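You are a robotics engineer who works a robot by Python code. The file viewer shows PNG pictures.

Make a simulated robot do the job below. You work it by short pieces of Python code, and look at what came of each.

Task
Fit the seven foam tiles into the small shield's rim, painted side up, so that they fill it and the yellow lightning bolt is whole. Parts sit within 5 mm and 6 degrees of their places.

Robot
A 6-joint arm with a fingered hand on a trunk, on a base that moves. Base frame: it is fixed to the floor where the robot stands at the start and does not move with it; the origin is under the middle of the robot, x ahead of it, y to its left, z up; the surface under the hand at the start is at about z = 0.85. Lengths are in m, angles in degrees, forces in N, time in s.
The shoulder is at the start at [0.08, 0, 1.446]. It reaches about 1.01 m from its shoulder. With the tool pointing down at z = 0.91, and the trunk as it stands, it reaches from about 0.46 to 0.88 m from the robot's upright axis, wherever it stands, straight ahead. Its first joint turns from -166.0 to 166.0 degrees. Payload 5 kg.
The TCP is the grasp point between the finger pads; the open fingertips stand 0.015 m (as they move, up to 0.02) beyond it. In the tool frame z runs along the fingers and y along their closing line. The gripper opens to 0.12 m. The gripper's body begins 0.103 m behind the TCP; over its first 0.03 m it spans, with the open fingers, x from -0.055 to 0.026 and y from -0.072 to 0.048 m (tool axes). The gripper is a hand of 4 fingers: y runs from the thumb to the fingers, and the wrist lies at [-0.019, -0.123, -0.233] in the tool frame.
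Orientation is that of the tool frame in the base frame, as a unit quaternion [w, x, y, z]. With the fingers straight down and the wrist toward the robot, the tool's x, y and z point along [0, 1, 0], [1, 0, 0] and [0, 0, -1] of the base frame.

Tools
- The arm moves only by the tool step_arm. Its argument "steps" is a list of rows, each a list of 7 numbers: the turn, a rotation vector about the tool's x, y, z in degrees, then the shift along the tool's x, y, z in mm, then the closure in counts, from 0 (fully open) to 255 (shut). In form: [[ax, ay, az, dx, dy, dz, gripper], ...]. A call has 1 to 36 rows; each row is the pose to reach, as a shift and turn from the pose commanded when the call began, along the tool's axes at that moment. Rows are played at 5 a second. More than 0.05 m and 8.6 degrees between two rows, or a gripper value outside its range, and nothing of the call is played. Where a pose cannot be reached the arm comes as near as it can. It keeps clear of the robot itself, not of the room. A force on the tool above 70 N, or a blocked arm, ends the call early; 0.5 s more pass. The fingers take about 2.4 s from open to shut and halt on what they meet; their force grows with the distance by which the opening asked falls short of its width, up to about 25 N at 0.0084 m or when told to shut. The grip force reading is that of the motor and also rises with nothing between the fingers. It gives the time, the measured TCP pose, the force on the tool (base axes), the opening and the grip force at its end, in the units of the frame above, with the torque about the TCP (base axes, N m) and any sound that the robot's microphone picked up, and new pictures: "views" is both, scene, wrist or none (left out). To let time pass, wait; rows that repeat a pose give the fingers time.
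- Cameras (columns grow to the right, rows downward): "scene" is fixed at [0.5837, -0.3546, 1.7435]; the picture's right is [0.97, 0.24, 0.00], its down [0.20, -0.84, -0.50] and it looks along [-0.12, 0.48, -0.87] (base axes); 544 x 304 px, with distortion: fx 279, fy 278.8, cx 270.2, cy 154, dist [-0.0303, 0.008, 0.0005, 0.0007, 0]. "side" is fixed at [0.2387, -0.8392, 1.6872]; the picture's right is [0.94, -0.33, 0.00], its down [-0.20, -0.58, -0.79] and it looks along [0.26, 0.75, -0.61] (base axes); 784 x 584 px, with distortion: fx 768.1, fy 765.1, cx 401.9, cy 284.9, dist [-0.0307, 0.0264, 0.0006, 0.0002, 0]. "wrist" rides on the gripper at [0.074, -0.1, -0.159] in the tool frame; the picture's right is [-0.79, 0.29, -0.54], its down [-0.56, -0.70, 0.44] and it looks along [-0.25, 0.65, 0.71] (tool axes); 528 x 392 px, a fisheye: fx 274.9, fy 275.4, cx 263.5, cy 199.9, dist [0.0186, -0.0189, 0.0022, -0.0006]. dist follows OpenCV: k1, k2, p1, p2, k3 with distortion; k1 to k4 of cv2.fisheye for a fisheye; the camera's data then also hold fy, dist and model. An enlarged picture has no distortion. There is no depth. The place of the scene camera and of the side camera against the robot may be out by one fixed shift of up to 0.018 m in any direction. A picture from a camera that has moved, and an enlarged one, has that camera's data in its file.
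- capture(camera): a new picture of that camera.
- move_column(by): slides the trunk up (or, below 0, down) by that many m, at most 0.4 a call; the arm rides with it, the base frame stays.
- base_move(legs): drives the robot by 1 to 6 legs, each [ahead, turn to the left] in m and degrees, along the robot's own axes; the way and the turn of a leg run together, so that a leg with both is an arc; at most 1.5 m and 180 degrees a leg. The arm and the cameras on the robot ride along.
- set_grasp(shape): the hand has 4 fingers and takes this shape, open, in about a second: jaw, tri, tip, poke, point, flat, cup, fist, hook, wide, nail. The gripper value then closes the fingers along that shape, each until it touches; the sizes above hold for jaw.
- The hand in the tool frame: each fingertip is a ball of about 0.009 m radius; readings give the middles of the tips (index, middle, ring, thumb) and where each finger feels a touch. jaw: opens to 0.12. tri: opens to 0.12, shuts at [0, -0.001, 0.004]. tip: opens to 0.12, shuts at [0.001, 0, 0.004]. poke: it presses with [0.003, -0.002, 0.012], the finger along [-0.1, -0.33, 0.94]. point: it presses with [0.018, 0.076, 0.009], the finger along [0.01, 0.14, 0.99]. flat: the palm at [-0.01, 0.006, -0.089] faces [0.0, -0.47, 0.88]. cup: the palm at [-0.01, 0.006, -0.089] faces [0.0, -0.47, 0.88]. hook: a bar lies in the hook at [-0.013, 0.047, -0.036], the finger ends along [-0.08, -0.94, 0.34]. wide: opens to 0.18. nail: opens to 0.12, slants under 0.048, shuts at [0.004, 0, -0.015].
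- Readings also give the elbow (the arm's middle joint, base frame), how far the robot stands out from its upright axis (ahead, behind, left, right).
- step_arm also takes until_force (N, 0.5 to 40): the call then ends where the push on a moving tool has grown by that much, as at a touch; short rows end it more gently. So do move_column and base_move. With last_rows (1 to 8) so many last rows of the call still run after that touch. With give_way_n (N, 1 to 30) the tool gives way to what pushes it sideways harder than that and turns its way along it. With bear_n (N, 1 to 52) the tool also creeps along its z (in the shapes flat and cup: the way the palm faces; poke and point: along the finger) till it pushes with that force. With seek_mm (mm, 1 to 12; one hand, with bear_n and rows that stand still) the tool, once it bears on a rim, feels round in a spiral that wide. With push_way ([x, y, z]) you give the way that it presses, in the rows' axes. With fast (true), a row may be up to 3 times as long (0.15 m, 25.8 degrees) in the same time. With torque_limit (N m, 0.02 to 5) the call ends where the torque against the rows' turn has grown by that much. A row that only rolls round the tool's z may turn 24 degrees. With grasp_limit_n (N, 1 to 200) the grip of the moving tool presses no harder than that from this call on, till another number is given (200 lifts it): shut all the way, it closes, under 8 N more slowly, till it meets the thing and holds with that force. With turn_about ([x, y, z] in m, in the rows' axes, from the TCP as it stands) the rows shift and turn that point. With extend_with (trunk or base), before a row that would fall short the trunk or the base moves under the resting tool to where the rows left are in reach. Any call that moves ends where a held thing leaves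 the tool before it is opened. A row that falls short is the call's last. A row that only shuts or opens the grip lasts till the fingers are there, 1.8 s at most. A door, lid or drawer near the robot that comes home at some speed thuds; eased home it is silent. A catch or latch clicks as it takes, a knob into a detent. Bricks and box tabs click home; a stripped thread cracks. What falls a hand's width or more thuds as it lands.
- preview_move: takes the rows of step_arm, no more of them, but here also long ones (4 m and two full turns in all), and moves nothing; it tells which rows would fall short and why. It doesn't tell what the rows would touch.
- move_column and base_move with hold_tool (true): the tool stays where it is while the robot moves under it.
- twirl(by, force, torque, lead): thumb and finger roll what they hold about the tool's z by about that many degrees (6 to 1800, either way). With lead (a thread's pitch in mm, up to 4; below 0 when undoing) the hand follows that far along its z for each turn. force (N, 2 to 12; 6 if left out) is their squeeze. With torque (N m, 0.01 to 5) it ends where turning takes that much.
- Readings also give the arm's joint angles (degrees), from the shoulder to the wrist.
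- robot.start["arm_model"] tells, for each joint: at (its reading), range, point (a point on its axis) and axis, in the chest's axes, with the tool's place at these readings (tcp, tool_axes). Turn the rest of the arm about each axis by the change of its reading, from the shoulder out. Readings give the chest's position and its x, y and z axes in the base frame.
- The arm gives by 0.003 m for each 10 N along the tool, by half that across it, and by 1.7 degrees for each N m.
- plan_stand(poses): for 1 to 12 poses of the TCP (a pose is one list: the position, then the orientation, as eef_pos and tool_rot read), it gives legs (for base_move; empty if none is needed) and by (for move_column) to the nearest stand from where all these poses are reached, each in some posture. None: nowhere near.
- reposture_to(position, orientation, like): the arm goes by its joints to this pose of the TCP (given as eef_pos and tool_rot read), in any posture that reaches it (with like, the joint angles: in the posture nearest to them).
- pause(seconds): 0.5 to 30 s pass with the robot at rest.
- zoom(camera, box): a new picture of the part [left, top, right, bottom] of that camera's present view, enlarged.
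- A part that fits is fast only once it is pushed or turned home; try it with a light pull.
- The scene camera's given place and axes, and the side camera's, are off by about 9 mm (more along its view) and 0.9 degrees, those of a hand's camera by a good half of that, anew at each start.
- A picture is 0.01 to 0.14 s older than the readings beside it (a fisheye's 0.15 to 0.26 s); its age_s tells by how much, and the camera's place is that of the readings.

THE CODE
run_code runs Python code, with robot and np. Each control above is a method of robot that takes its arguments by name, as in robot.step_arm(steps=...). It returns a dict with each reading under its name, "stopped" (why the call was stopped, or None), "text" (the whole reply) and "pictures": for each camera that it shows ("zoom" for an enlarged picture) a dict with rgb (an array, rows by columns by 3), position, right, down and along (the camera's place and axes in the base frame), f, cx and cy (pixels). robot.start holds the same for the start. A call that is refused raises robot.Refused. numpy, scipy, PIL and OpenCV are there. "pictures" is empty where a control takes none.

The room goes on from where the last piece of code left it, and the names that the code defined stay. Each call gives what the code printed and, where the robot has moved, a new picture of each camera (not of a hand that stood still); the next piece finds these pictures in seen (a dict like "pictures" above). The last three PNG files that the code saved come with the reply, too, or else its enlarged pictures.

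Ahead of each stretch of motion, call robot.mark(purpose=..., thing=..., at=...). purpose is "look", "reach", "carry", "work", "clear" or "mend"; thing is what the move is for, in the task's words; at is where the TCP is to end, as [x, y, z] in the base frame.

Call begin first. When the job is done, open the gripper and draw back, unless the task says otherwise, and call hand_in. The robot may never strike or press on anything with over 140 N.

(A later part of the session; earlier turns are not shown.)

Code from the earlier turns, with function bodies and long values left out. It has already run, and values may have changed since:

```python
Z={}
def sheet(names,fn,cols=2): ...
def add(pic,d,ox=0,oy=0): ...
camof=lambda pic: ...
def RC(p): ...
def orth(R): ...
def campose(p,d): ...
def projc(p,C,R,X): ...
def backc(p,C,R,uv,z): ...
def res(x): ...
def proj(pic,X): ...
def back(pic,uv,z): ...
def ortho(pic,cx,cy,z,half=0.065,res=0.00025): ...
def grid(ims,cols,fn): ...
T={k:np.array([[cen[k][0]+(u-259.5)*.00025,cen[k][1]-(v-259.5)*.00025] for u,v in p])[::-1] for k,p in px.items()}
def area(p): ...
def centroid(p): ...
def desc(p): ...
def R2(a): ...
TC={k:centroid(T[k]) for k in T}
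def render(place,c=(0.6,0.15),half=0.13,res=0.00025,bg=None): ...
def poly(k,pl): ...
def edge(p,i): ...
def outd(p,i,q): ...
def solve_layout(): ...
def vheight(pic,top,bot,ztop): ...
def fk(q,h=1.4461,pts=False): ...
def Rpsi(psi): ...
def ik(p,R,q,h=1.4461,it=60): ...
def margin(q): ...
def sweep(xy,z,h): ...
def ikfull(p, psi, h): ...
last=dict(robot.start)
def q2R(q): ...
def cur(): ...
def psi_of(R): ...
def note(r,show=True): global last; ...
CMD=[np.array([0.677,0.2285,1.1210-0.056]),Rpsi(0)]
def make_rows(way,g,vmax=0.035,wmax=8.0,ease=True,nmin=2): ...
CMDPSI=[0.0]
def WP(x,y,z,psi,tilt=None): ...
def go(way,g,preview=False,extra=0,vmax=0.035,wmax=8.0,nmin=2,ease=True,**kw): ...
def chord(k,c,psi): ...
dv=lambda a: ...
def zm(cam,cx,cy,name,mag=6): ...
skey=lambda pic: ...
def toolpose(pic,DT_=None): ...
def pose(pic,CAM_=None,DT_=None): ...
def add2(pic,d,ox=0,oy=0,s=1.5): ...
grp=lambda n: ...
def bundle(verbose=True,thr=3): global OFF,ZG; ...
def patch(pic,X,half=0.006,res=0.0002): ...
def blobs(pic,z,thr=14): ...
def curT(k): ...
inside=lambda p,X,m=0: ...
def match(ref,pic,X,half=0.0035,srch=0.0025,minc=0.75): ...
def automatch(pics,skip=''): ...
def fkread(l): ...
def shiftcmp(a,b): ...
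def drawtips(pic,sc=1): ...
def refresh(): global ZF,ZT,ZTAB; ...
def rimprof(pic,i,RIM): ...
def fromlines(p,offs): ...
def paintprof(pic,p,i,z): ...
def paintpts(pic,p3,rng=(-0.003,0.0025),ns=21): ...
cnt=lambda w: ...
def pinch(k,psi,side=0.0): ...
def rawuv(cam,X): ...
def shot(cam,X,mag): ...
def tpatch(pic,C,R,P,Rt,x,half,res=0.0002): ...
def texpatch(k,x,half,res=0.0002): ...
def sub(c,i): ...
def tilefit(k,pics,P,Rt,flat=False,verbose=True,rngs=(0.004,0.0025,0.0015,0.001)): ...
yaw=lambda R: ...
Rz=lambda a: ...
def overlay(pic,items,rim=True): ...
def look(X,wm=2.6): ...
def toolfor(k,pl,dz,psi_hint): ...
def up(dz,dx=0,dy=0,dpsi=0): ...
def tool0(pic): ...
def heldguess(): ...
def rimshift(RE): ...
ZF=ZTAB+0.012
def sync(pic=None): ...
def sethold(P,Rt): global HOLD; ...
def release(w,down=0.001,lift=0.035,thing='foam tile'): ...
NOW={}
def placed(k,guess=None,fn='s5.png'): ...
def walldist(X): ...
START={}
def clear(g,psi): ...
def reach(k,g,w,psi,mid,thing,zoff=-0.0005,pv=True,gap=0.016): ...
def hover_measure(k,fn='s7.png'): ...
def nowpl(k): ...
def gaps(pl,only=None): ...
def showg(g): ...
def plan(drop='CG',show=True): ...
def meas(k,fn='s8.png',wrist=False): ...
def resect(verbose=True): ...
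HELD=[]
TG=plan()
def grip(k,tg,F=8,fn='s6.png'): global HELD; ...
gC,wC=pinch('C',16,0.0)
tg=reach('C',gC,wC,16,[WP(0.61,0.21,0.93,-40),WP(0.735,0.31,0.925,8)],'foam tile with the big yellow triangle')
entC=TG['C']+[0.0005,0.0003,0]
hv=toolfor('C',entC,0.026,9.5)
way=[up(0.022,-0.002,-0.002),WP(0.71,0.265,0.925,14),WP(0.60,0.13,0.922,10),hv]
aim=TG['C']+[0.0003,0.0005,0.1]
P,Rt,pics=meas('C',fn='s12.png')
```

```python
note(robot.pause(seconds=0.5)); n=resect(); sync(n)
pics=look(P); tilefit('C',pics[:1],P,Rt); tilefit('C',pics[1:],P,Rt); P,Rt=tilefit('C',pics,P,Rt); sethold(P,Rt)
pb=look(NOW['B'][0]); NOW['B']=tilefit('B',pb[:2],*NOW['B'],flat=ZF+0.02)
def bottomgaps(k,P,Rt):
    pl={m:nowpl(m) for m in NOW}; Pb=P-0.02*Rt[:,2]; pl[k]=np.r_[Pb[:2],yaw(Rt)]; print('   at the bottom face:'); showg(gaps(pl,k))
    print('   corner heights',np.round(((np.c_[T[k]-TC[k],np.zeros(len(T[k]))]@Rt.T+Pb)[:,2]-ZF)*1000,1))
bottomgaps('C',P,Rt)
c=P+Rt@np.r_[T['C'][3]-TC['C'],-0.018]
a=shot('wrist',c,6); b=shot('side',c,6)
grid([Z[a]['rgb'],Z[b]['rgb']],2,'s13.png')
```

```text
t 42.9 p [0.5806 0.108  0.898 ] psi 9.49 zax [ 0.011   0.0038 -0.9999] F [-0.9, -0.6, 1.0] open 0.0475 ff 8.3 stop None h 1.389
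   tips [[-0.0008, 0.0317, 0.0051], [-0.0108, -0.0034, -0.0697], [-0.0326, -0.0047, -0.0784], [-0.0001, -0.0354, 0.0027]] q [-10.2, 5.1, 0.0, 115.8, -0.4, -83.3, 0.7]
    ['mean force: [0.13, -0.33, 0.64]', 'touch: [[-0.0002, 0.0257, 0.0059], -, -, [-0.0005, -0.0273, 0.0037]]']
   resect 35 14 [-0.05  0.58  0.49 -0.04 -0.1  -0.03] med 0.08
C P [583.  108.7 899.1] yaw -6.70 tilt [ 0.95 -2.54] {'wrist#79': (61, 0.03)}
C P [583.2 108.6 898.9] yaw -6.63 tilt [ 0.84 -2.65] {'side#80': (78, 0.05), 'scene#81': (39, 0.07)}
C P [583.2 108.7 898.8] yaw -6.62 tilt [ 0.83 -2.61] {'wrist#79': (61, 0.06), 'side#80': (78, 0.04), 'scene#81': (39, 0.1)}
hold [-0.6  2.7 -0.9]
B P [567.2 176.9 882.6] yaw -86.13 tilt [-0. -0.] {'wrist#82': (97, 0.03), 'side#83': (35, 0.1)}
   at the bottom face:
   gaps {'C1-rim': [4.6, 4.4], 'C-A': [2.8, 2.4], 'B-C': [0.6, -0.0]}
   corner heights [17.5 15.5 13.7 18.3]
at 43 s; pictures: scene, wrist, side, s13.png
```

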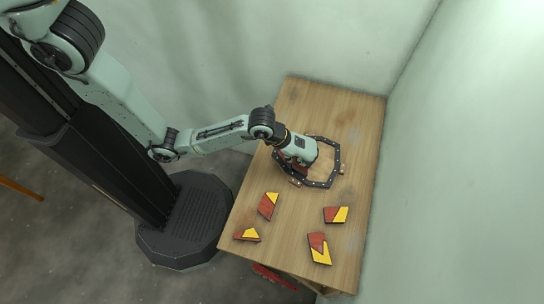

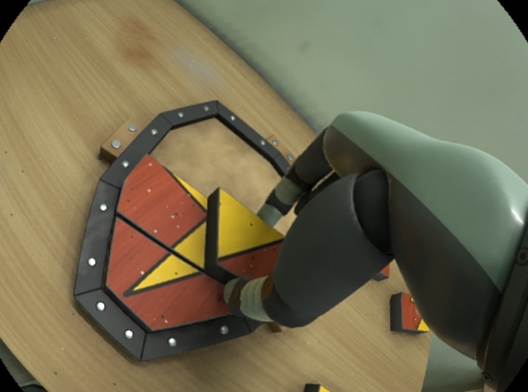

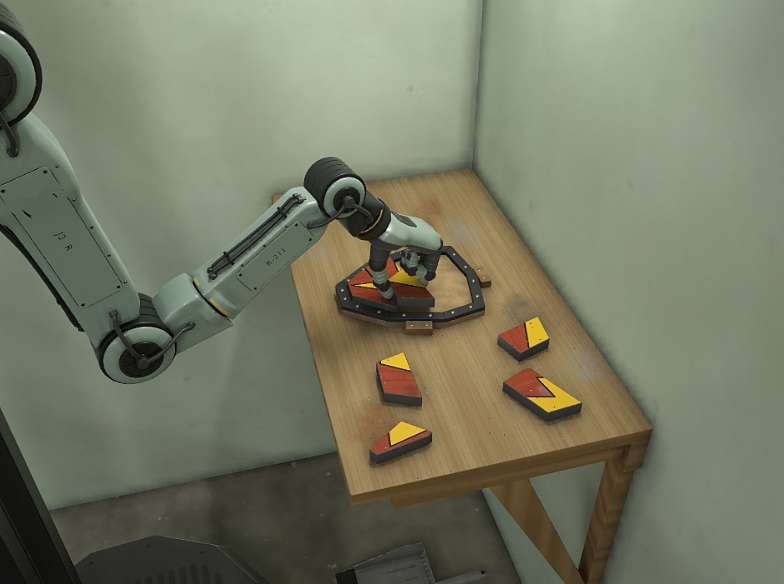

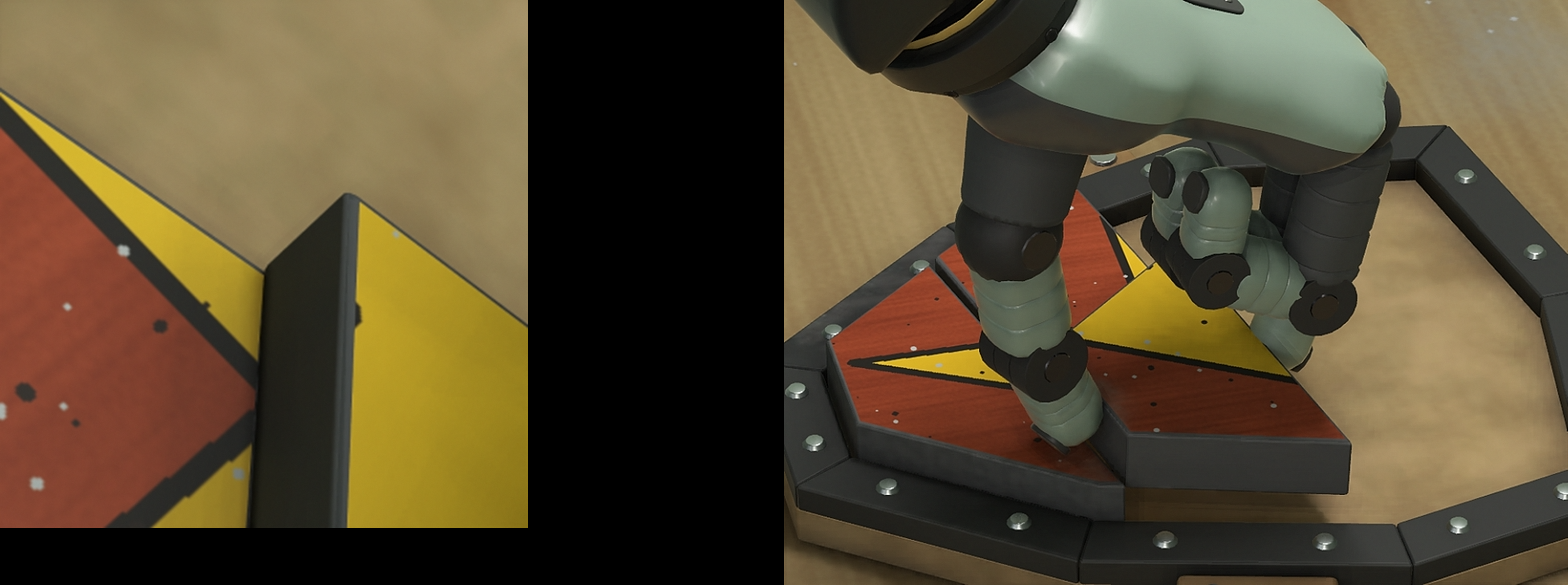

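```python
go([(CMD[0]+[-0.0002,-0.0014,-0.0003],CMD[1],CMDPSI[0]),(CMD[0]+[-0.0002,-0.0014,-0.002],CMD[1],CMDPSI[0])],255,vmax=0.002,until_force=2.5)
P,Rt,pics=meas('C',fn='s12.png'); bottomgaps('C',P,Rt)
```

```text
t 44.7 p [0.5807 0.1082 0.8972] psi 9.65 zax [ 0.0082  0.0035 -1.    ] F [0.8, 0.3, 0.9] open 0.0478 ff 7.9 stop stopped in row 4: the force on the tool changed by as much as was asked; the commanded pose now lies on the row's line, as far along as the tool got h 1.389
   tips [[-0.0008, 0.0317, 0.0051], [-0.0108, -0.0034, -0.0697], [-0.0326, -0.0047, -0.0784], [-0.0001, -0.0354, 0.0027]] q [-10.1, 5.1, 0.0, 115.7, -0.3, -83.1, 0.6]
    ['touch: [[-0.0006, 0.026, 0.0051], -, -, [0.0001, -0.0275, 0.0034]]', "joints allow a turn about the tool's z of: [80.0, -90.0]", "stopped in row 4: the force on the tool changed by as much as was asked; the commanded pose now lies on the row's line, as far along as the tool got"]
   read-cmd mm [0. 0. 0.] deg [0. 0. 0.]
C P [583.2 107.7 897.6] yaw -6.48 tilt [ 0.54 -0.15] {'side#88': (77, 0.03), 'scene#89': (39, 0.01)}
   gaps {'C1-rim': [2.9, 2.9], 'C-A': [2.8, 2.4], 'B-C': [2.4, 1.6]}
   bottom over floor 15.0
hold [-0.8  2.2 -0.8]
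   at the bottom face:
   gaps {'C1-rim': [2.9, 2.8], 'C-A': [2.6, 2.3], 'B-C': [2.2, 1.4]}
   corner heights [15.4 15.2 14.6 15. ]
at 45 s; pictures: scene, wrist, side
```

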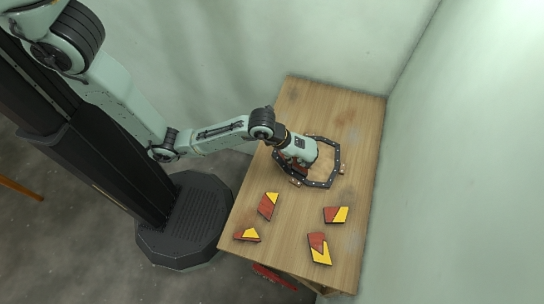

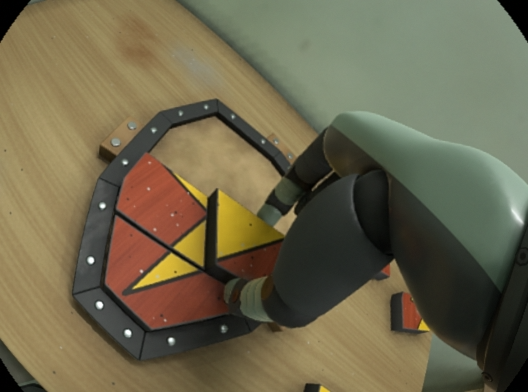

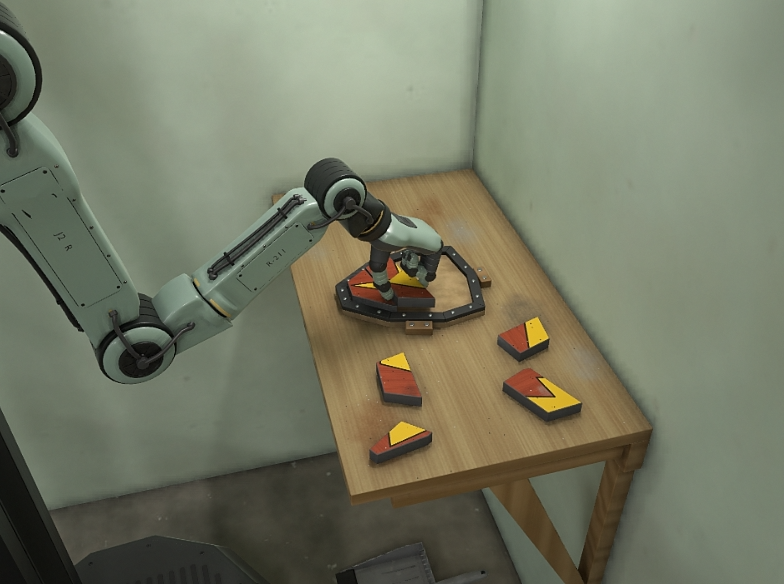

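```python
def opengrip(w,thing,lift=0.035):
    robot.mark(purpose='clear',thing=thing,at=[float(a) for a in CMD[0]+[0,0,lift]])
    return note(robot.step_arm(steps=[[0.]*6+[cnt(w)]]))
opengrip(wC+0.009,'foam tile with the big yellow triangle',0.09)
HELD=[]; pics=placed('C',fn='s14.png')
```

```text
t 46.2 p [0.5808 0.1082 0.8975] psi 9.65 zax [ 0.0082  0.0035 -1.    ] F [-0.5, -0.2, 1.8] open 0.0647 ff 0.0 stop None h 1.389
   tips [[-0.0005, 0.0389, 0.0051], [-0.0103, -0.0042, -0.0574], [-0.0332, -0.0074, -0.066], [0.0001, -0.0439, 0.0038]] q [-10.1, 5.1, 0.0, 115.7, -0.3, -83.2, 0.6]
    ['mean force: [0.25, 0.06, 0.91]', 'touch: [-, -, -, [0.0053, -0.0504, 0.0151]]', "joints allow a turn about the tool's z of: [80.0, -90.0]"]
C P [583.1 107.9 882.6] yaw -6.21 tilt [ 0.07 -0.14] {'side#91': (98, 0.04), 'scene#92': (50, 0.06)}
  off mm [1.24 1.47 0.02] deg 0.23
at 46 s; pictures: scene, wrist, side
```

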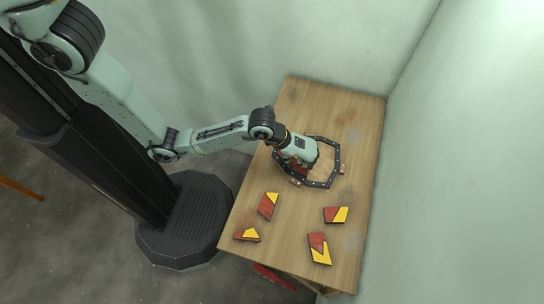

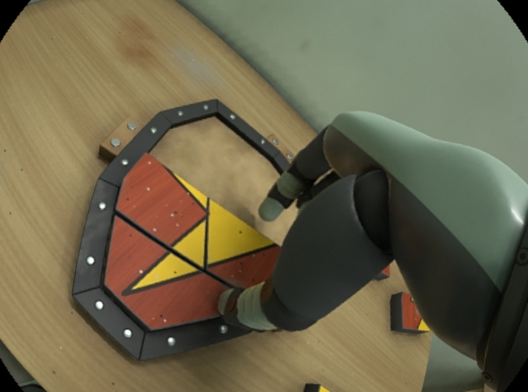

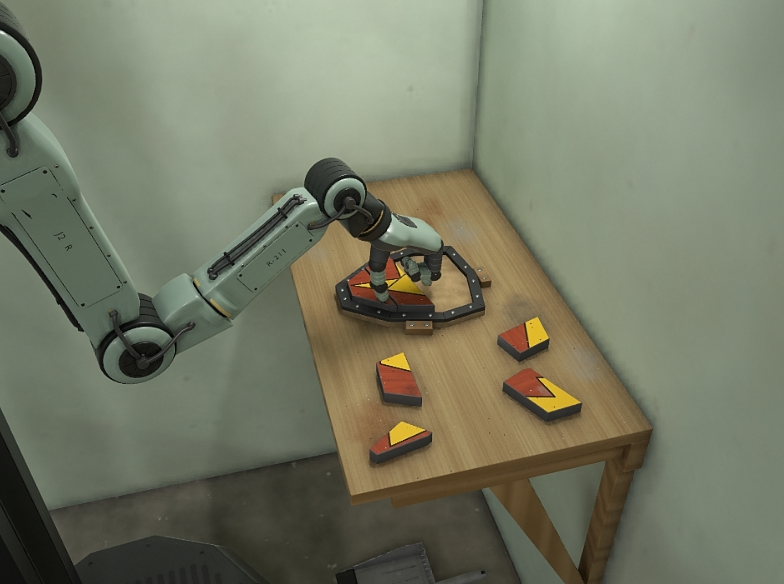

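```python
note(robot.move_column(by=0.091)); sync()
placed('A',NOW['A'],fn='s11.png'); placed('B',NOW['B'],fn='s11.png'); TG=plan()
gD,wD=pinch('D',80.6,0.0)
for sd in (-0.003,0.003): pinch('D',80.6,sd)
print((gD-TC['D'])@dv(170.6))
```

```text
t 47.9 p [0.5813 0.1075 0.9866] psi 9.65 zax [ 0.011   0.0038 -0.9999] F [-0.6, 0.3, -0.6] open 0.061 ff 0.0 stop None h 1.4787
   tips [[-0.0005, 0.0389, 0.0051], [-0.0111, -0.0038, -0.0558], [-0.0334, -0.0086, -0.0644], [-0.0006, -0.0418, 0.0042]] q [-10.1, 5.1, 0.0, 115.7, -0.3, -83.1, 0.6]
A P [524.5 141.8 882.7] yaw -129.86 tilt [-0.21 -0.06] {'side#94': (104, 0.02), 'scene#95': (75, 0.07)}
  off mm [ 0.48 -0.66  0.08] deg 0.75
B P [567.3 176.6 882.8] yaw -85.99 tilt [-0.   -0.06] {'side#97': (97, 0.03), 'scene#98': (38, 0.09)}
  off mm [1.07 0.6  0.18] deg -0.54
   gaps {'A0-rim': [0.6, 2.6], 'A1-rim': [1.0, 1.5], 'A2-rim': [1.3, 1.7], 'A4-rim': [1.7, 2.1], 'B0-rim': [1.5, 1.1], 'B4-rim': [1.1, 0.8], 'C1-rim': [3.0, 3.1], 'F0-rim': [0.4, 0.4], 'G0-rim': [1.8, 1.8], 'G4-rim': [2.3, 2.1], 'D0-rim': [0.7, 0.8], 'D1-rim': [1.1, 1.3], 'E0-rim': [1.0, 1.6], 'E1-rim': [0.2, 0.7], 'E2-rim': [0.3, 0.8], 'B-A': [3.6, 2.1], 'C-A': [2.7, 2.5], 'B-C': [1.9, 0.9], 'F-B': [1.4, 1.9], 'G-C': [1.7, 1.7], 'F-G': [2.2, 2.2], 'F-D': [1.4, 1.5], 'E-G': [1.7, 2.1], 'E-D': [1.6, 1.7]}
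{'A': [0.5, -0.7, 0.7], 'B': [1.1, 0.6, -0.5], 'C': [1.2, 1.5, 0.2], 'D': [0.5, -0.1, 0.1], 'E': [0.9, 0.3, 0.5], 'F': [0.8, 0.9, 0.0], 'G': [1.1, 0.7, 0.1]}
D width 84.4 ['edge 1 ends 30.2 25.2 ang 19.9', 'edge 3 ends 16.4 31.3 ang 18.9']
D width 86.5 ['edge 1 ends 33.4 22.0 ang 19.9', 'edge 3 ends 13.2 34.5 ang 18.9']
D width 82.3 ['edge 1 ends 27.0 28.4 ang 19.9', 'edge 3 ends 19.6 28.2 ang 18.9']
1.3401246167076042e-17
at 48 s; pictures: scene, wrist, side
```

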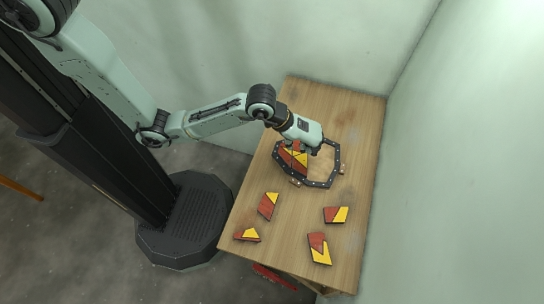

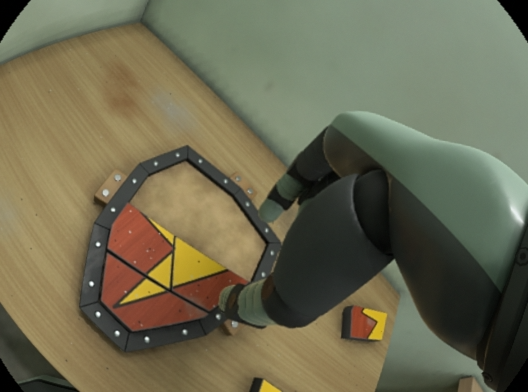

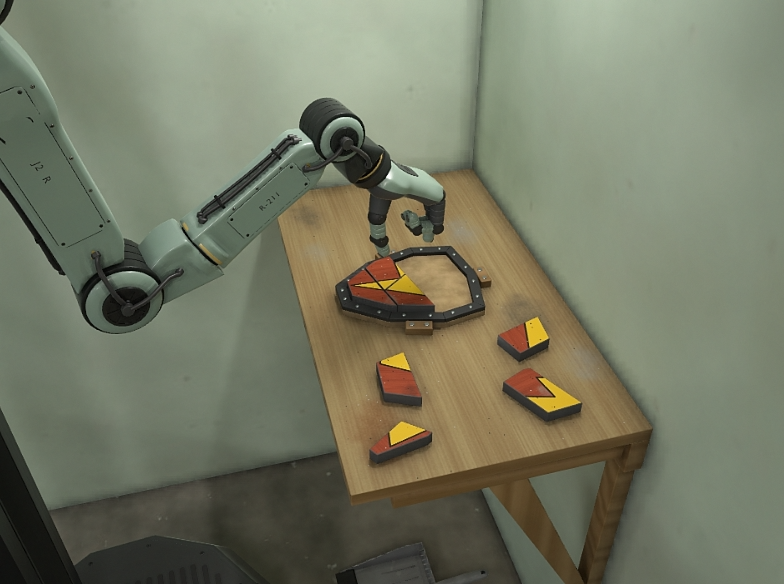

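```python
gD,wD=pinch('D',80.6,0.003)
tg=reach('D',gD,wD,80.6,[WP(0.525,-0.02,0.945,62)],'foam tile with the top corner of the shield',zoff=-0.0015)
```

```text
D width 82.3 ['edge 1 ends 27.0 28.4 ang 19.9', 'edge 3 ends 19.6 28.2 ang 18.9']
14 every row is in reach
t 51.0 p [ 0.5047 -0.0572  0.8713] psi 80.60 zax [ 0.0033 -0.0083 -1.    ] F [0.3, -0.2, -0.4] open 0.1 ff 0.0 stop None h 1.4787
   tips [[0.0007, 0.0563, 0.0051], [-0.0111, -0.0038, -0.0558], [-0.0334, -0.0086, -0.0644], [0.0005, -0.0582, 0.0034]] q [23.1, 11.5, 0.0, 87.7, 37.0, -105.4, -95.6]
    ["joints allow a turn about the tool's z of: [190.0, -20.0]"]
   err mm [1.6 0.3 1.5] fk [ 1.8 -0.1  0.8]
at 51 s; pictures: scene, wrist, side
```

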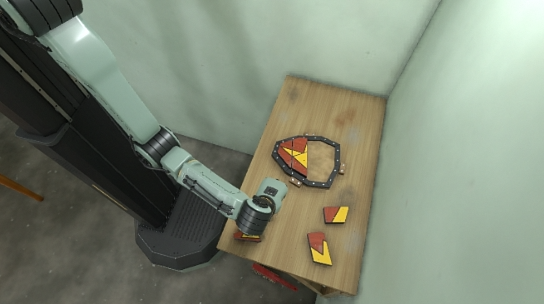

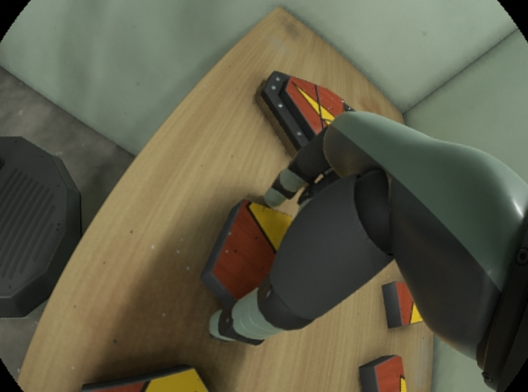

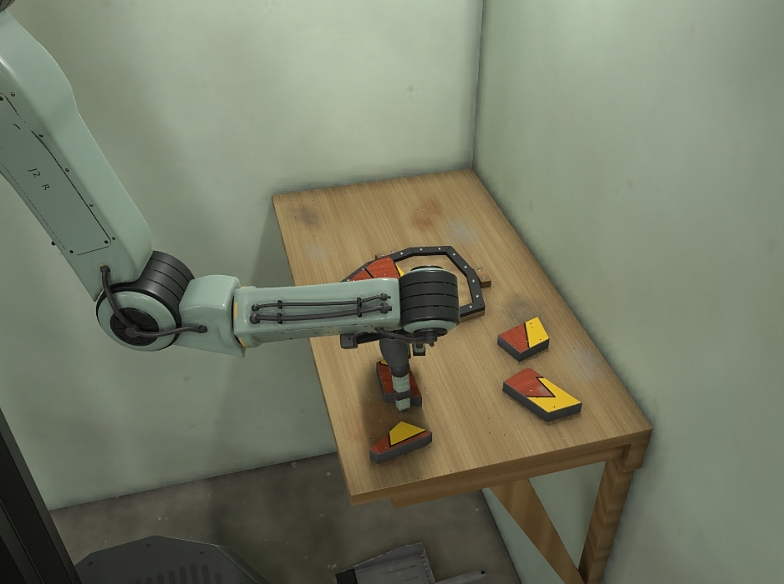

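```python
def grip(k,tg,F=8,fn='s6.png'):
    global HELD
    d=tg[0]-CMD[0]; g0=cnt(last['opening']+0.0015)
    if np.linalg.norm(d)>0.0018:
        v=[0.,0.,0.]+[float(a) for a in np.round(CMD[1].T@d*800,2)]; rows=[v+[g0],v+[255],v+[255]]
    else: rows=[[0.]*6+[255]]*2
    note(robot.step_arm(steps=rows,grasp_limit_n=F)); sync(); HELD=[k]
    n=resect(); sync(n)
    pics=look(START[k][0]); P,Rt=tilefit(k,pics,*START[k]); print('   moved',np.round((P-START[k][0])*1000,1))
    if np.linalg.norm(P-START[k][0])>0.004 or np.abs(Rt[:2,2]).max()>0.04: print('   CHECK the hold')
    sethold(P,Rt); grid([overlay(p,[(k,P,Rt)],False) for p in pics],3,fn); return P,Rt
P,Rt=grip('D',tg,F=8,fn='s15.png')
```

```text
t 52.9 p [ 0.5042 -0.0583  0.8697] psi 80.48 zax [ 0.0033 -0.0083 -1.    ] F [-0.2, 0.5, 0.3] open 0.077 ff 8.2 stop None h 1.4787
   tips [[0.0, 0.045, 0.0049], [-0.012, -0.0048, -0.0598], [-0.0333, -0.0077, -0.068], [0.0006, -0.0514, 0.0031]] q [23.2, 11.2, 0.0, 87.9, 37.0, -105.3, -95.7]
    ['mean force: [-0.11, -0.31, 0.14]', 'touch: [[-0.0018, 0.0387, 0.0048], -, -, [-0.0034, -0.0434, 0.0037]]', "joints allow a turn about the tool's z of: [190.0, -20.0]"]
   resect 42 0 [-1.39  0.32  0.35  0.03  0.02  0.03] med 0.08
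D P [505.8 -62.6 871.3] yaw 0.10 tilt [0.75 0.34] {'wrist#107': (61, 0.09), 'side#108': (59, 0.05), 'scene#109': (3, 0.22)}
   moved [ 0.1 -2.1  0.7]
hold [-4.3 -4.2 -1.7]
at 53 s; pictures: scene, wrist, side
```

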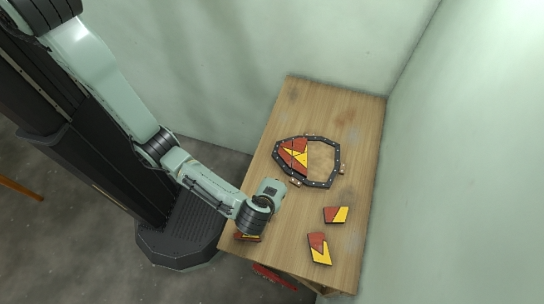

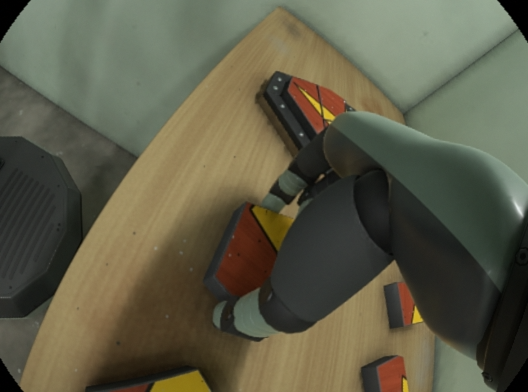

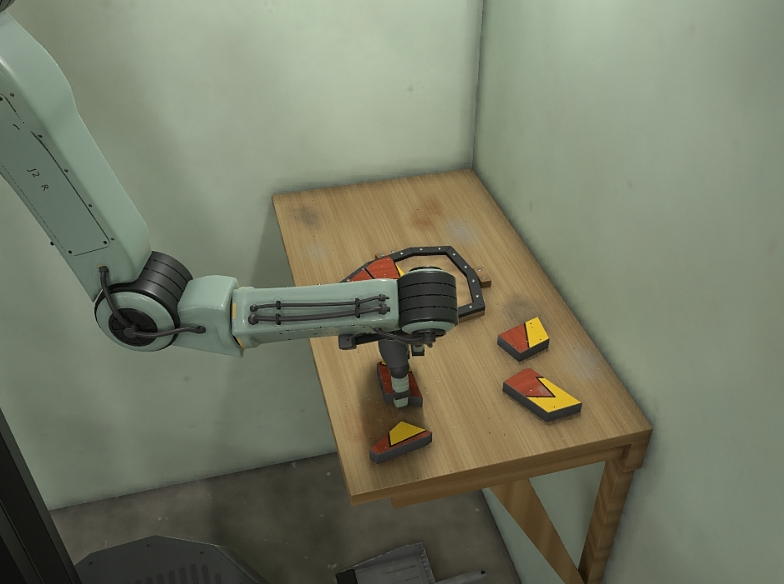

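```python
entD=TG['D']+[-0.0015,-0.0015,0]
hv=toolfor('D',entD,0.014,-85); print(hv[0],hv[2])
way=[up(0.024),WP(0.535,-0.015,0.93,50),WP(0.655,0.16,0.93,-70),toolfor('D',entD,0.032,-85),hv]
rows=go(way,255,preview=True)
robot.mark(purpose='carry',thing='foam tile with the top corner of the shield',at=[float(v) for v in toolfor('D',TG['D'],0.003,-85)[0]])
go(way,255)
P,Rt,pics=meas('D',fn='s16.png'); tilefit('D',pics[:1],P,Rt); bottomgaps('D',P,Rt)
```

```text
[0.67542013 0.17393298 0.89483975] -85.46351475141894
24 rows; every row is in reach
fingertips at the last pose, as now bent (base frame): [[0.679, 0.129, 0.891], [0.665, 0.177, 0.956], [0.643, 0.179, 0.966], [0.671, 0.224, 0.893]]
t 58.2 p [0.6747 0.1715 0.8974] psi -85.41 zax [-0.016  -0.0006 -0.9999] F [-0.8, 0.2, 0.2] open 0.077 ff 7.8 stop None h 1.4787
   tips [[-0.0006, 0.0443, 0.0051], [-0.0105, -0.0034, -0.0697], [-0.0329, -0.0058, -0.0778], [0.0006, -0.0514, 0.0031]] q [-27.3, 43.4, 0.0, 39.5, -33.8, -98.2, 112.0]
    ['touch: [[-0.0033, 0.0392, 0.0052], -, -, [-0.0032, -0.0443, 0.0047]]', "joints allow a turn about the tool's z of: [10.0, -190.0]"]
   read-cmd mm [-0.7 -2.4  2.6] deg [0.12 0.03 0.05]
code24:16: RuntimeWarning: invalid value encountered in scalar divide
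  ww=np.clip(gr_[j-4:j+5]-0.4*gr_[j],0,None); o=(d[j-4:j+5]*ww).sum()/ww.sum()
Traceback (most recent call last):
  File "code50", line 8, in <module>
    P,Rt,pics=meas('D',fn='s16.png'); tilefit('D',pics[:1],P,Rt); bottomgaps('D',P,Rt)
              ~~~~^^^^^^^^^^^^^^^^^^
  File "code37", line 3, in meas
    sync(); P,Rt=heldguess(); pics=look(P); P,Rt=tilefit(k,pics if wrist else pics[1:],P,Rt)
                                                 ~~~~~~~^^^^^^^^^^^^^^^^^^^^^^^^^^^^^^^^^^^^
  File "code27", line 66, in tilefit
    s=least_squares(f,np.zeros(6),loss='cauchy',f_scale=max(0.15,rg*200),x_scale=[1e-3]*3+[0.02]*3)
ValueError: Residuals are not finite in the initial point.
at 58 s; pictures: scene, wrist, side, 236_zoom.png, 237_zoom.png, 238_zoom.png
```

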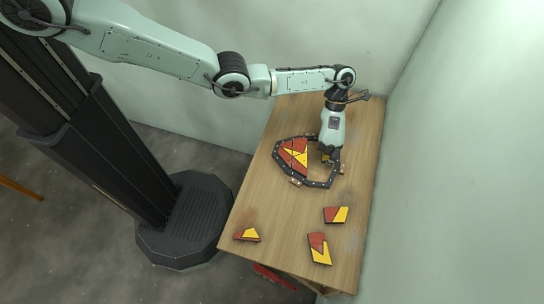

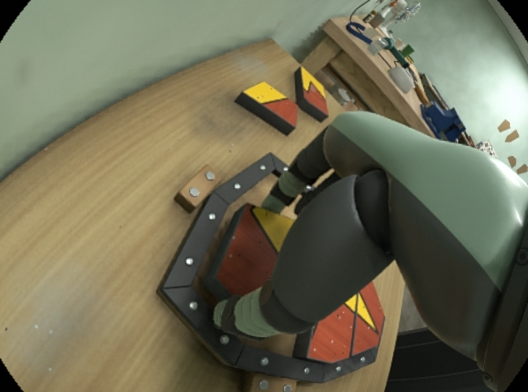

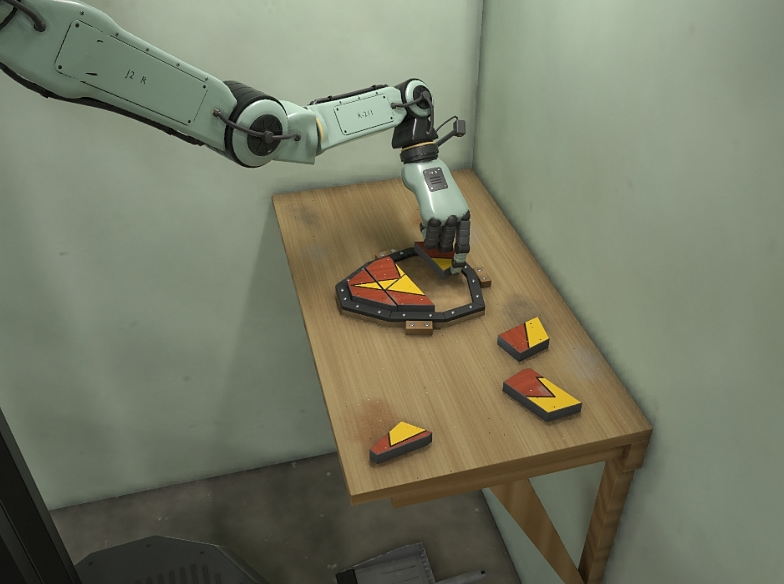

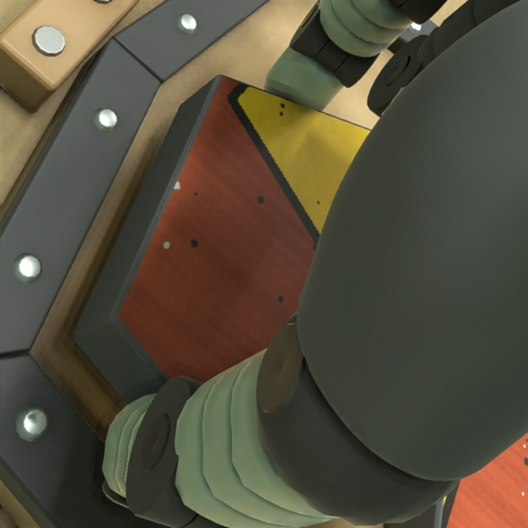

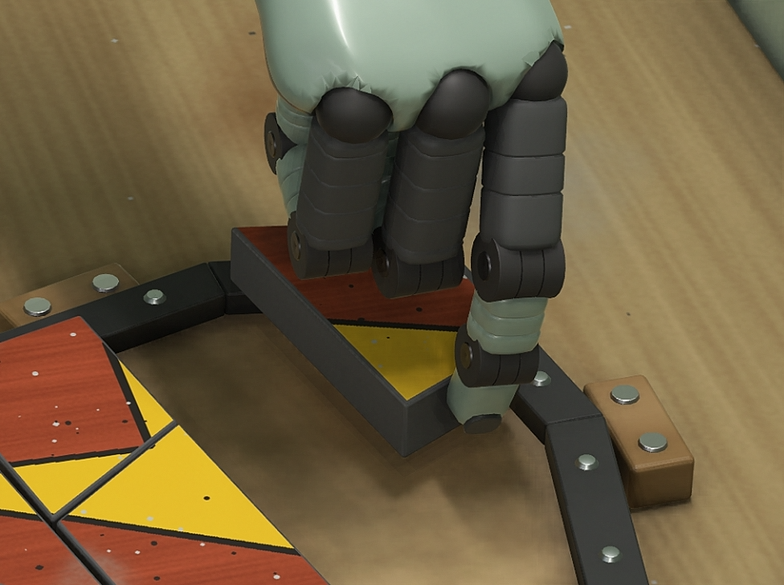

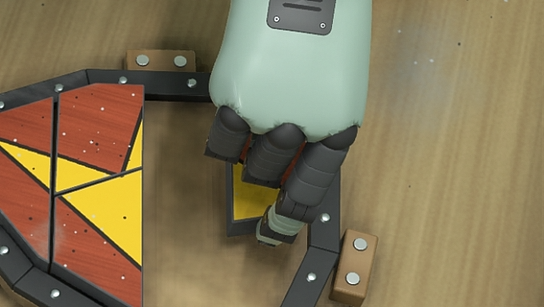

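```python
_pp=paintpts
import warnings; warnings.filterwarnings('ignore')
def paintpts(*a,**k): return [q for q in _pp(*a,**k) if np.isfinite(q[2])]
def meas(k,fn='s8.png'):
    sync(); P,Rt=heldguess(); pics=look(P)
    Pw,Rw=tilefit(k,pics[:1],P,Rt); P,Rt=tilefit(k,pics[1:],Pw,Rw,rngs=(0.003,0.002,0.0015,0.001))
    pl={m:nowpl(m) for m in NOW}; pl[k]=np.r_[P[:2],yaw(Rt)]; showg(gaps(pl,k)); bottomgaps(k,P,Rt)
    sethold(P,Rt); grid([overlay(p,[(k,P,Rt)]) for p in pics],3,fn); return P,Rt,pics
P,Rt,pics=meas('D',fn='s16.png')
```

```text
D P [669.4 175.8 897.8] yaw -166.23 tilt [-0.04 -0.33] {'wrist#113': (57, 0.02)}
D P [669.  176.1 898.4] yaw -166.25 tilt [ 0.03 -0.34] {'side#114': (55, 0.02), 'scene#115': (18, 0.08)}
   gaps {'D0-rim': [4.6, 4.3], 'D1-rim': [5.2, 5.0]}
   at the bottom face:
   gaps {'D0-rim': [4.6, 4.3], 'D1-rim': [5.0, 4.9]}
   corner heights [15.6 16.  16.1 15.5]
hold [-5.3 -4.6 -1.7]
at 58 s; pictures: none, as the robot has not moved
```

```python
e1=TG['D']+[-0.0017,-0.0015,0]; e2=TG['D']+[0.0001,0.0002,0]
go([toolfor('D',e1,0.010,-85),toolfor('D',e1,0.0068,-85),toolfor('D',e2,0.0052,-85),toolfor('D',e2,0.003,-85)],255,vmax=0.0035,until_force=2.5)
P,Rt,pics=meas('D',fn='s16.png')
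```

```text
t 59.7 p [0.6792 0.1754 0.8841] psi -85.30 zax [-0.0161  0.0013 -0.9999] F [-0.7, 0.4, 2.1] open 0.0765 ff 8.8 stop None h 1.4806
   tips [[-0.0006, 0.0443, 0.0051], [-0.0105, -0.0034, -0.0697], [-0.0329, -0.0058, -0.0778], [-0.0002, -0.0512, 0.0029]] q [-27.3, 46.4, 0.0, 31.3, -33.4, -93.9, 114.9]
    ['touch: [[-0.0028, 0.0391, 0.0058], -, -, [-0.0022, -0.0463, 0.0063]]', "joints allow a turn about the tool's z of: [0.0, -190.0]"]
   read-cmd mm [1.  0.  0.2] deg [ 0.47  0.04 -0.28]
D P [673.5 178.9 885.7] yaw -165.94 tilt [ 0.7  -0.42] {'wrist#116': (58, 0.02)}
D P [672.7 179.8 884.8] yaw -165.97 tilt [ 0.48 -0.41] {'side#117': (57, 0.02), 'scene#118': (18, 0.08)}
   gaps {'D0-rim': [0.3, 0.3], 'D1-rim': [0.5, 0.6]}
   at the bottom face:
   gaps {'D0-rim': [0.5, 0.5], 'D1-rim': [0.4, 0.5]}
   corner heights [1.7 2.3 2.8 2. ]
hold [-5.9 -5.2 -0.5]
at 60 s; pictures: scene, wrist, side
```

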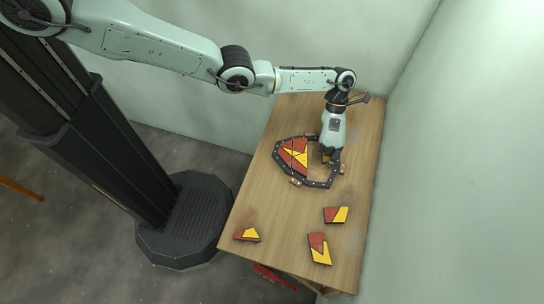

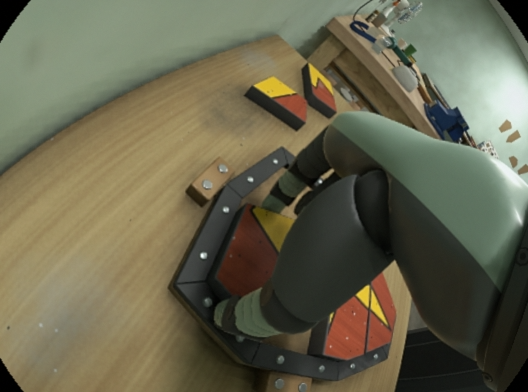

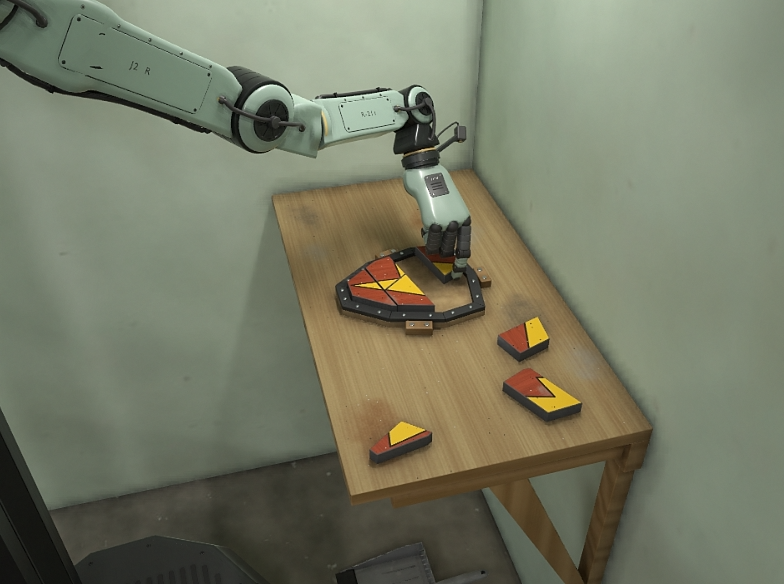

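```python
release(wD+0.009,down=0,thing='foam tile with the top corner of the shield')
HELD=[]; pics=placed('D',fn='s17.png'); TG=plan()
gE,wE=pinch('E',-72,-0.0019)
if abs(NOW['D'][0][2]-ZF-0.02)<0.001:
    tg=reach('E',gE,wE,-72,[WP(0.635,0.115,0.935,-83),WP(0.495,-0.135,0.93,-74)],'small foam tile with the top of the bolt',zoff=-0.001)
```

```text
t 61.9 p [0.6785 0.1761 0.9182] psi -84.95 zax [-0.0137 -0.0066 -0.9999] F [-0.5, -0.1, -0.2] open 0.0887 ff 0.2 stop None h 1.4815
   tips [[0.0, 0.0541, 0.0051], [-0.011, -0.0053, -0.056], [-0.0324, -0.0072, -0.0659], [0.0001, -0.0555, 0.0023]] q [-27.6, 43.2, 0.0, 43.3, -34.5, -101.2, 109.9]
    ["joints allow a turn about the tool's z of: [10.0, -190.0]"]
D P [672.3 179.1 882.6] yaw -165.74 tilt [-0.02 -0.06] {'side#120': (94, 0.03), 'scene#121': (35, 0.09)}
  off mm [ 0.41 -0.35  0.04] deg 0.25
   gaps {'A0-rim': [0.6, 2.6], 'A1-rim': [1.0, 1.5], 'A2-rim': [1.3, 1.7], 'A4-rim': [1.7, 2.1], 'B0-rim': [1.5, 1.1], 'B4-rim': [1.1, 0.8], 'C1-rim': [3.0, 3.1], 'F0-rim': [0.4, 0.4], 'G0-rim': [1.8, 1.8], 'G4-rim': [2.3, 2.1], 'D0-rim': [0.7, 0.9], 'D1-rim': [1.3, 1.6], 'E0-rim': [0.9, 1.4], 'E1-rim': [0.1, 0.7], 'E2-rim': [0.3, 0.8], 'B-A': [3.6, 2.1], 'C-A': [2.7, 2.5], 'B-C': [1.9, 0.9], 'F-B': [1.3, 1.8], 'G-C': [1.7, 1.7], 'F-G': [2.1, 2.2], 'F-D': [1.4, 1.3], 'E-G': [1.7, 2.1], 'E-D': [1.5, 1.5]}
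{'A': [0.5, -0.7, 0.7], 'B': [1.1, 0.6, -0.5], 'C': [1.2, 1.5, 0.2], 'D': [0.4, -0.3, 0.2], 'E': [0.9, 0.2, 0.5], 'F': [0.7, 0.9, 0.1], 'G': [1.1, 0.7, 0.1]}
E width 32.5 ['edge 4 ends 20.0 46.8 ang 12.6', 'edge 1 ends 43.9 33.1 ang 11.9']
17 every row is in reach
t 65.6 p [ 0.4681 -0.1707  0.8688] psi -72.39 zax [ 0.  0. -1.] F [-0.1, 0.4, 0.1] open 0.0477 ff 0.0 stop None h 1.4815
   tips [[-0.0006, 0.0331, 0.0054], [-0.011, -0.0053, -0.056], [-0.0324, -0.0072, -0.0659], [-0.0004, -0.0339, 0.0046]] q [10.4, -5.9, 0.0, 107.6, -32.3, -83.3, 60.5]
    ["joints allow a turn about the tool's z of: [50.0, -160.0]"]
   err mm [1.  2.4 0.1] fk [0.9 1.7 1.1]
at 66 s; pictures: scene, wrist, side
```

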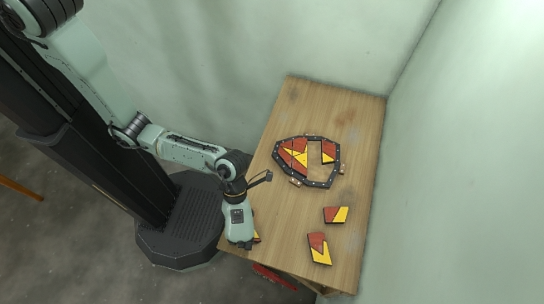

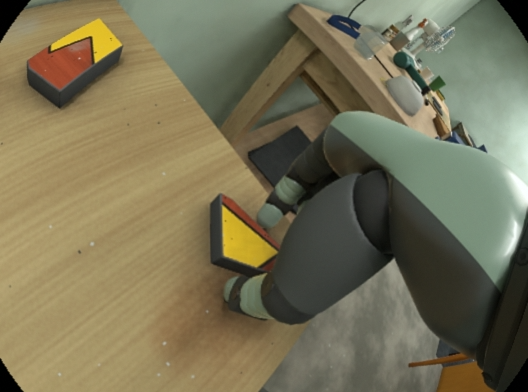

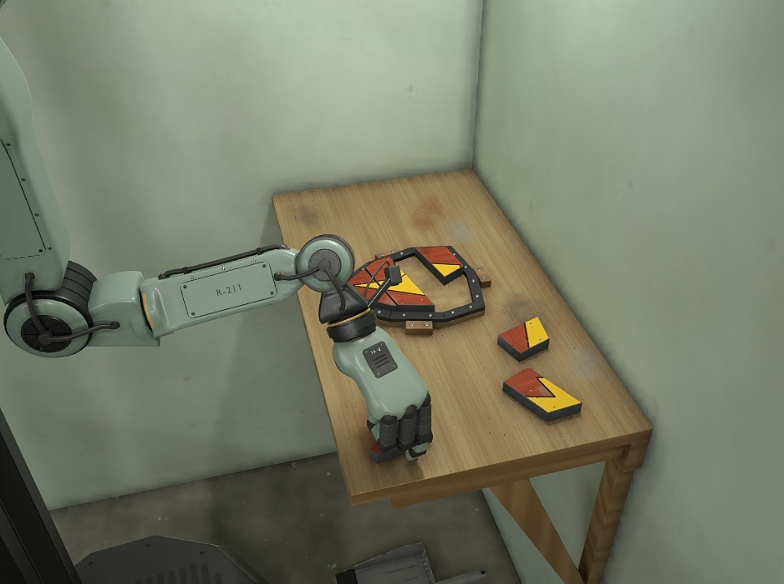

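```python
P,Rt=grip('E',(tg[0]+np.r_[0.001*dv(-72),0.0003],),F=8,fn='s18.png')
```

```text
t 67.7 p [ 0.4669 -0.1734  0.8684] psi -72.39 zax [ 0.  0. -1.] F [-0.3, 0.2, -0.2] open 0.0293 ff 7.1 stop None h 1.4815
   tips [[0.0017, 0.0247, 0.0045], [-0.011, -0.0042, -0.065], [-0.0337, -0.0074, -0.0725], [0.0001, -0.0222, 0.0035]] q [10.8, -6.0, 0.0, 107.6, -32.2, -83.1, 60.2]
    ['mean force: [0.19, 0.34, 0.29]', 'touch: [[0.0019, 0.0187, 0.0046], -, -, [0.0028, -0.0157, 0.0054]]', "joints allow a turn about the tool's z of: [50.0, -160.0]"]
   resect 28 0 [-1.25 -0.04 -1.14  0.02 -0.02  0.05] med 0.16
E P [ 469.3 -175.3  870.8] yaw 0.50 tilt [0.37 0.1 ] {'wrist#130': (58, 0.06), 'side#131': (16, 0.03), 'scene#132': (21, 0.05)}
   moved [ 0.5 -1.2  0.1]
hold [ 3.4  2.5 -2.7]
at 68 s; pictures: scene, wrist, side
```

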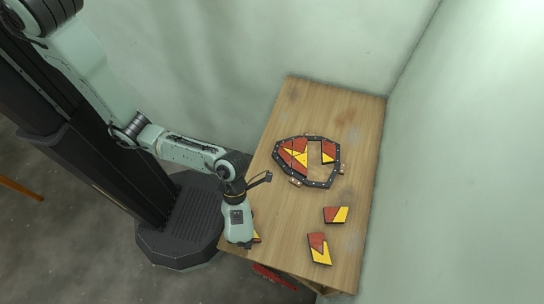

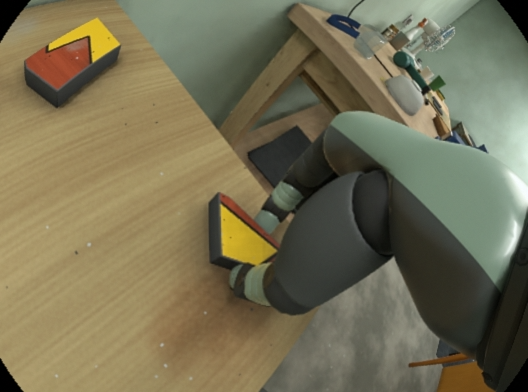

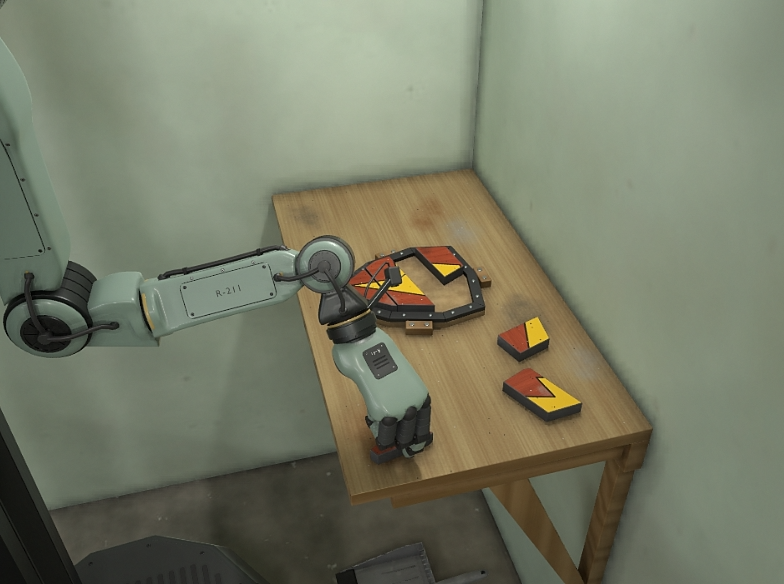

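```python
entE=TG['E']+[-0.0012,-0.0016,0]
hv=toolfor('E',entE,0.026,-3); print(hv[0],hv[2])
way=[up(0.024),WP(0.52,-0.11,0.922,-55),WP(0.655,0.075,0.922,-10),hv]
rows=go(way,255,preview=True)
robot.mark(purpose='carry',thing='small foam tile with the top of the bolt',at=[float(v) for v in toolfor('E',TG['E'],0.004,-3)[0]])
go(way,255)
P,Rt,pics=meas('E',fn='s19.png')
```

```text
[0.67619206 0.10124085 0.90586671] -3.561897940325684
13 rows; every row is in reach
fingertips at the last pose, as now bent (base frame): [[0.7, 0.101, 0.902], [0.672, 0.09, 0.972], [0.667, 0.068, 0.979], [0.653, 0.102, 0.903]]
t 70.8 p [0.6764 0.1042 0.907 ] psi -3.16 zax [-0.0012  0.0071 -1.    ] F [0.2, -0.1, 0.2] open 0.0285 ff 8.5 stop None h 1.4815
   tips [[0.0017, 0.0247, 0.0045], [-0.0107, -0.0025, -0.0693], [-0.0331, -0.0052, -0.0778], [0.0001, -0.0222, 0.0035]] q [-10.7, 14.9, 0.0, 88.8, -8.7, -67.8, 14.7]
    ['touch: [[0.0023, 0.0185, 0.0049], -, -, [0.0029, -0.0168, 0.0037]]', "joints allow a turn about the tool's z of: [110.0, -110.0]"]
   read-cmd mm [0.2 3.  1.1] deg [-0.01  0.08  0.4 ]
E P [679.6 106.9 909.6] yaw 69.38 tilt [ 0.24 -0.  ] {'wrist#133': (56, 0.08)}
E P [679.1 106.3 908.5] yaw 69.20 tilt [0.11 0.01] {'side#134': (60, 0.03), 'scene#135': (24, 0.07)}
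   gaps {'E0-rim': [1.3, 1.8], 'E1-rim': [1.2, 1.7], 'E2-rim': [1.2, 1.7], 'E-D': [0.9, 0.9]}
   at the bottom face:
   gaps {'E0-rim': [1.3, 1.8], 'E1-rim': [1.3, 1.7], 'E2-rim': [1.3, 1.7], 'E-D': [0.9, 0.9]}
   corner heights [26.  25.9 25.9 25.9 26. ]
hold [ 2.8  2.5 -1.1]
at 71 s; pictures: scene, wrist, side
```

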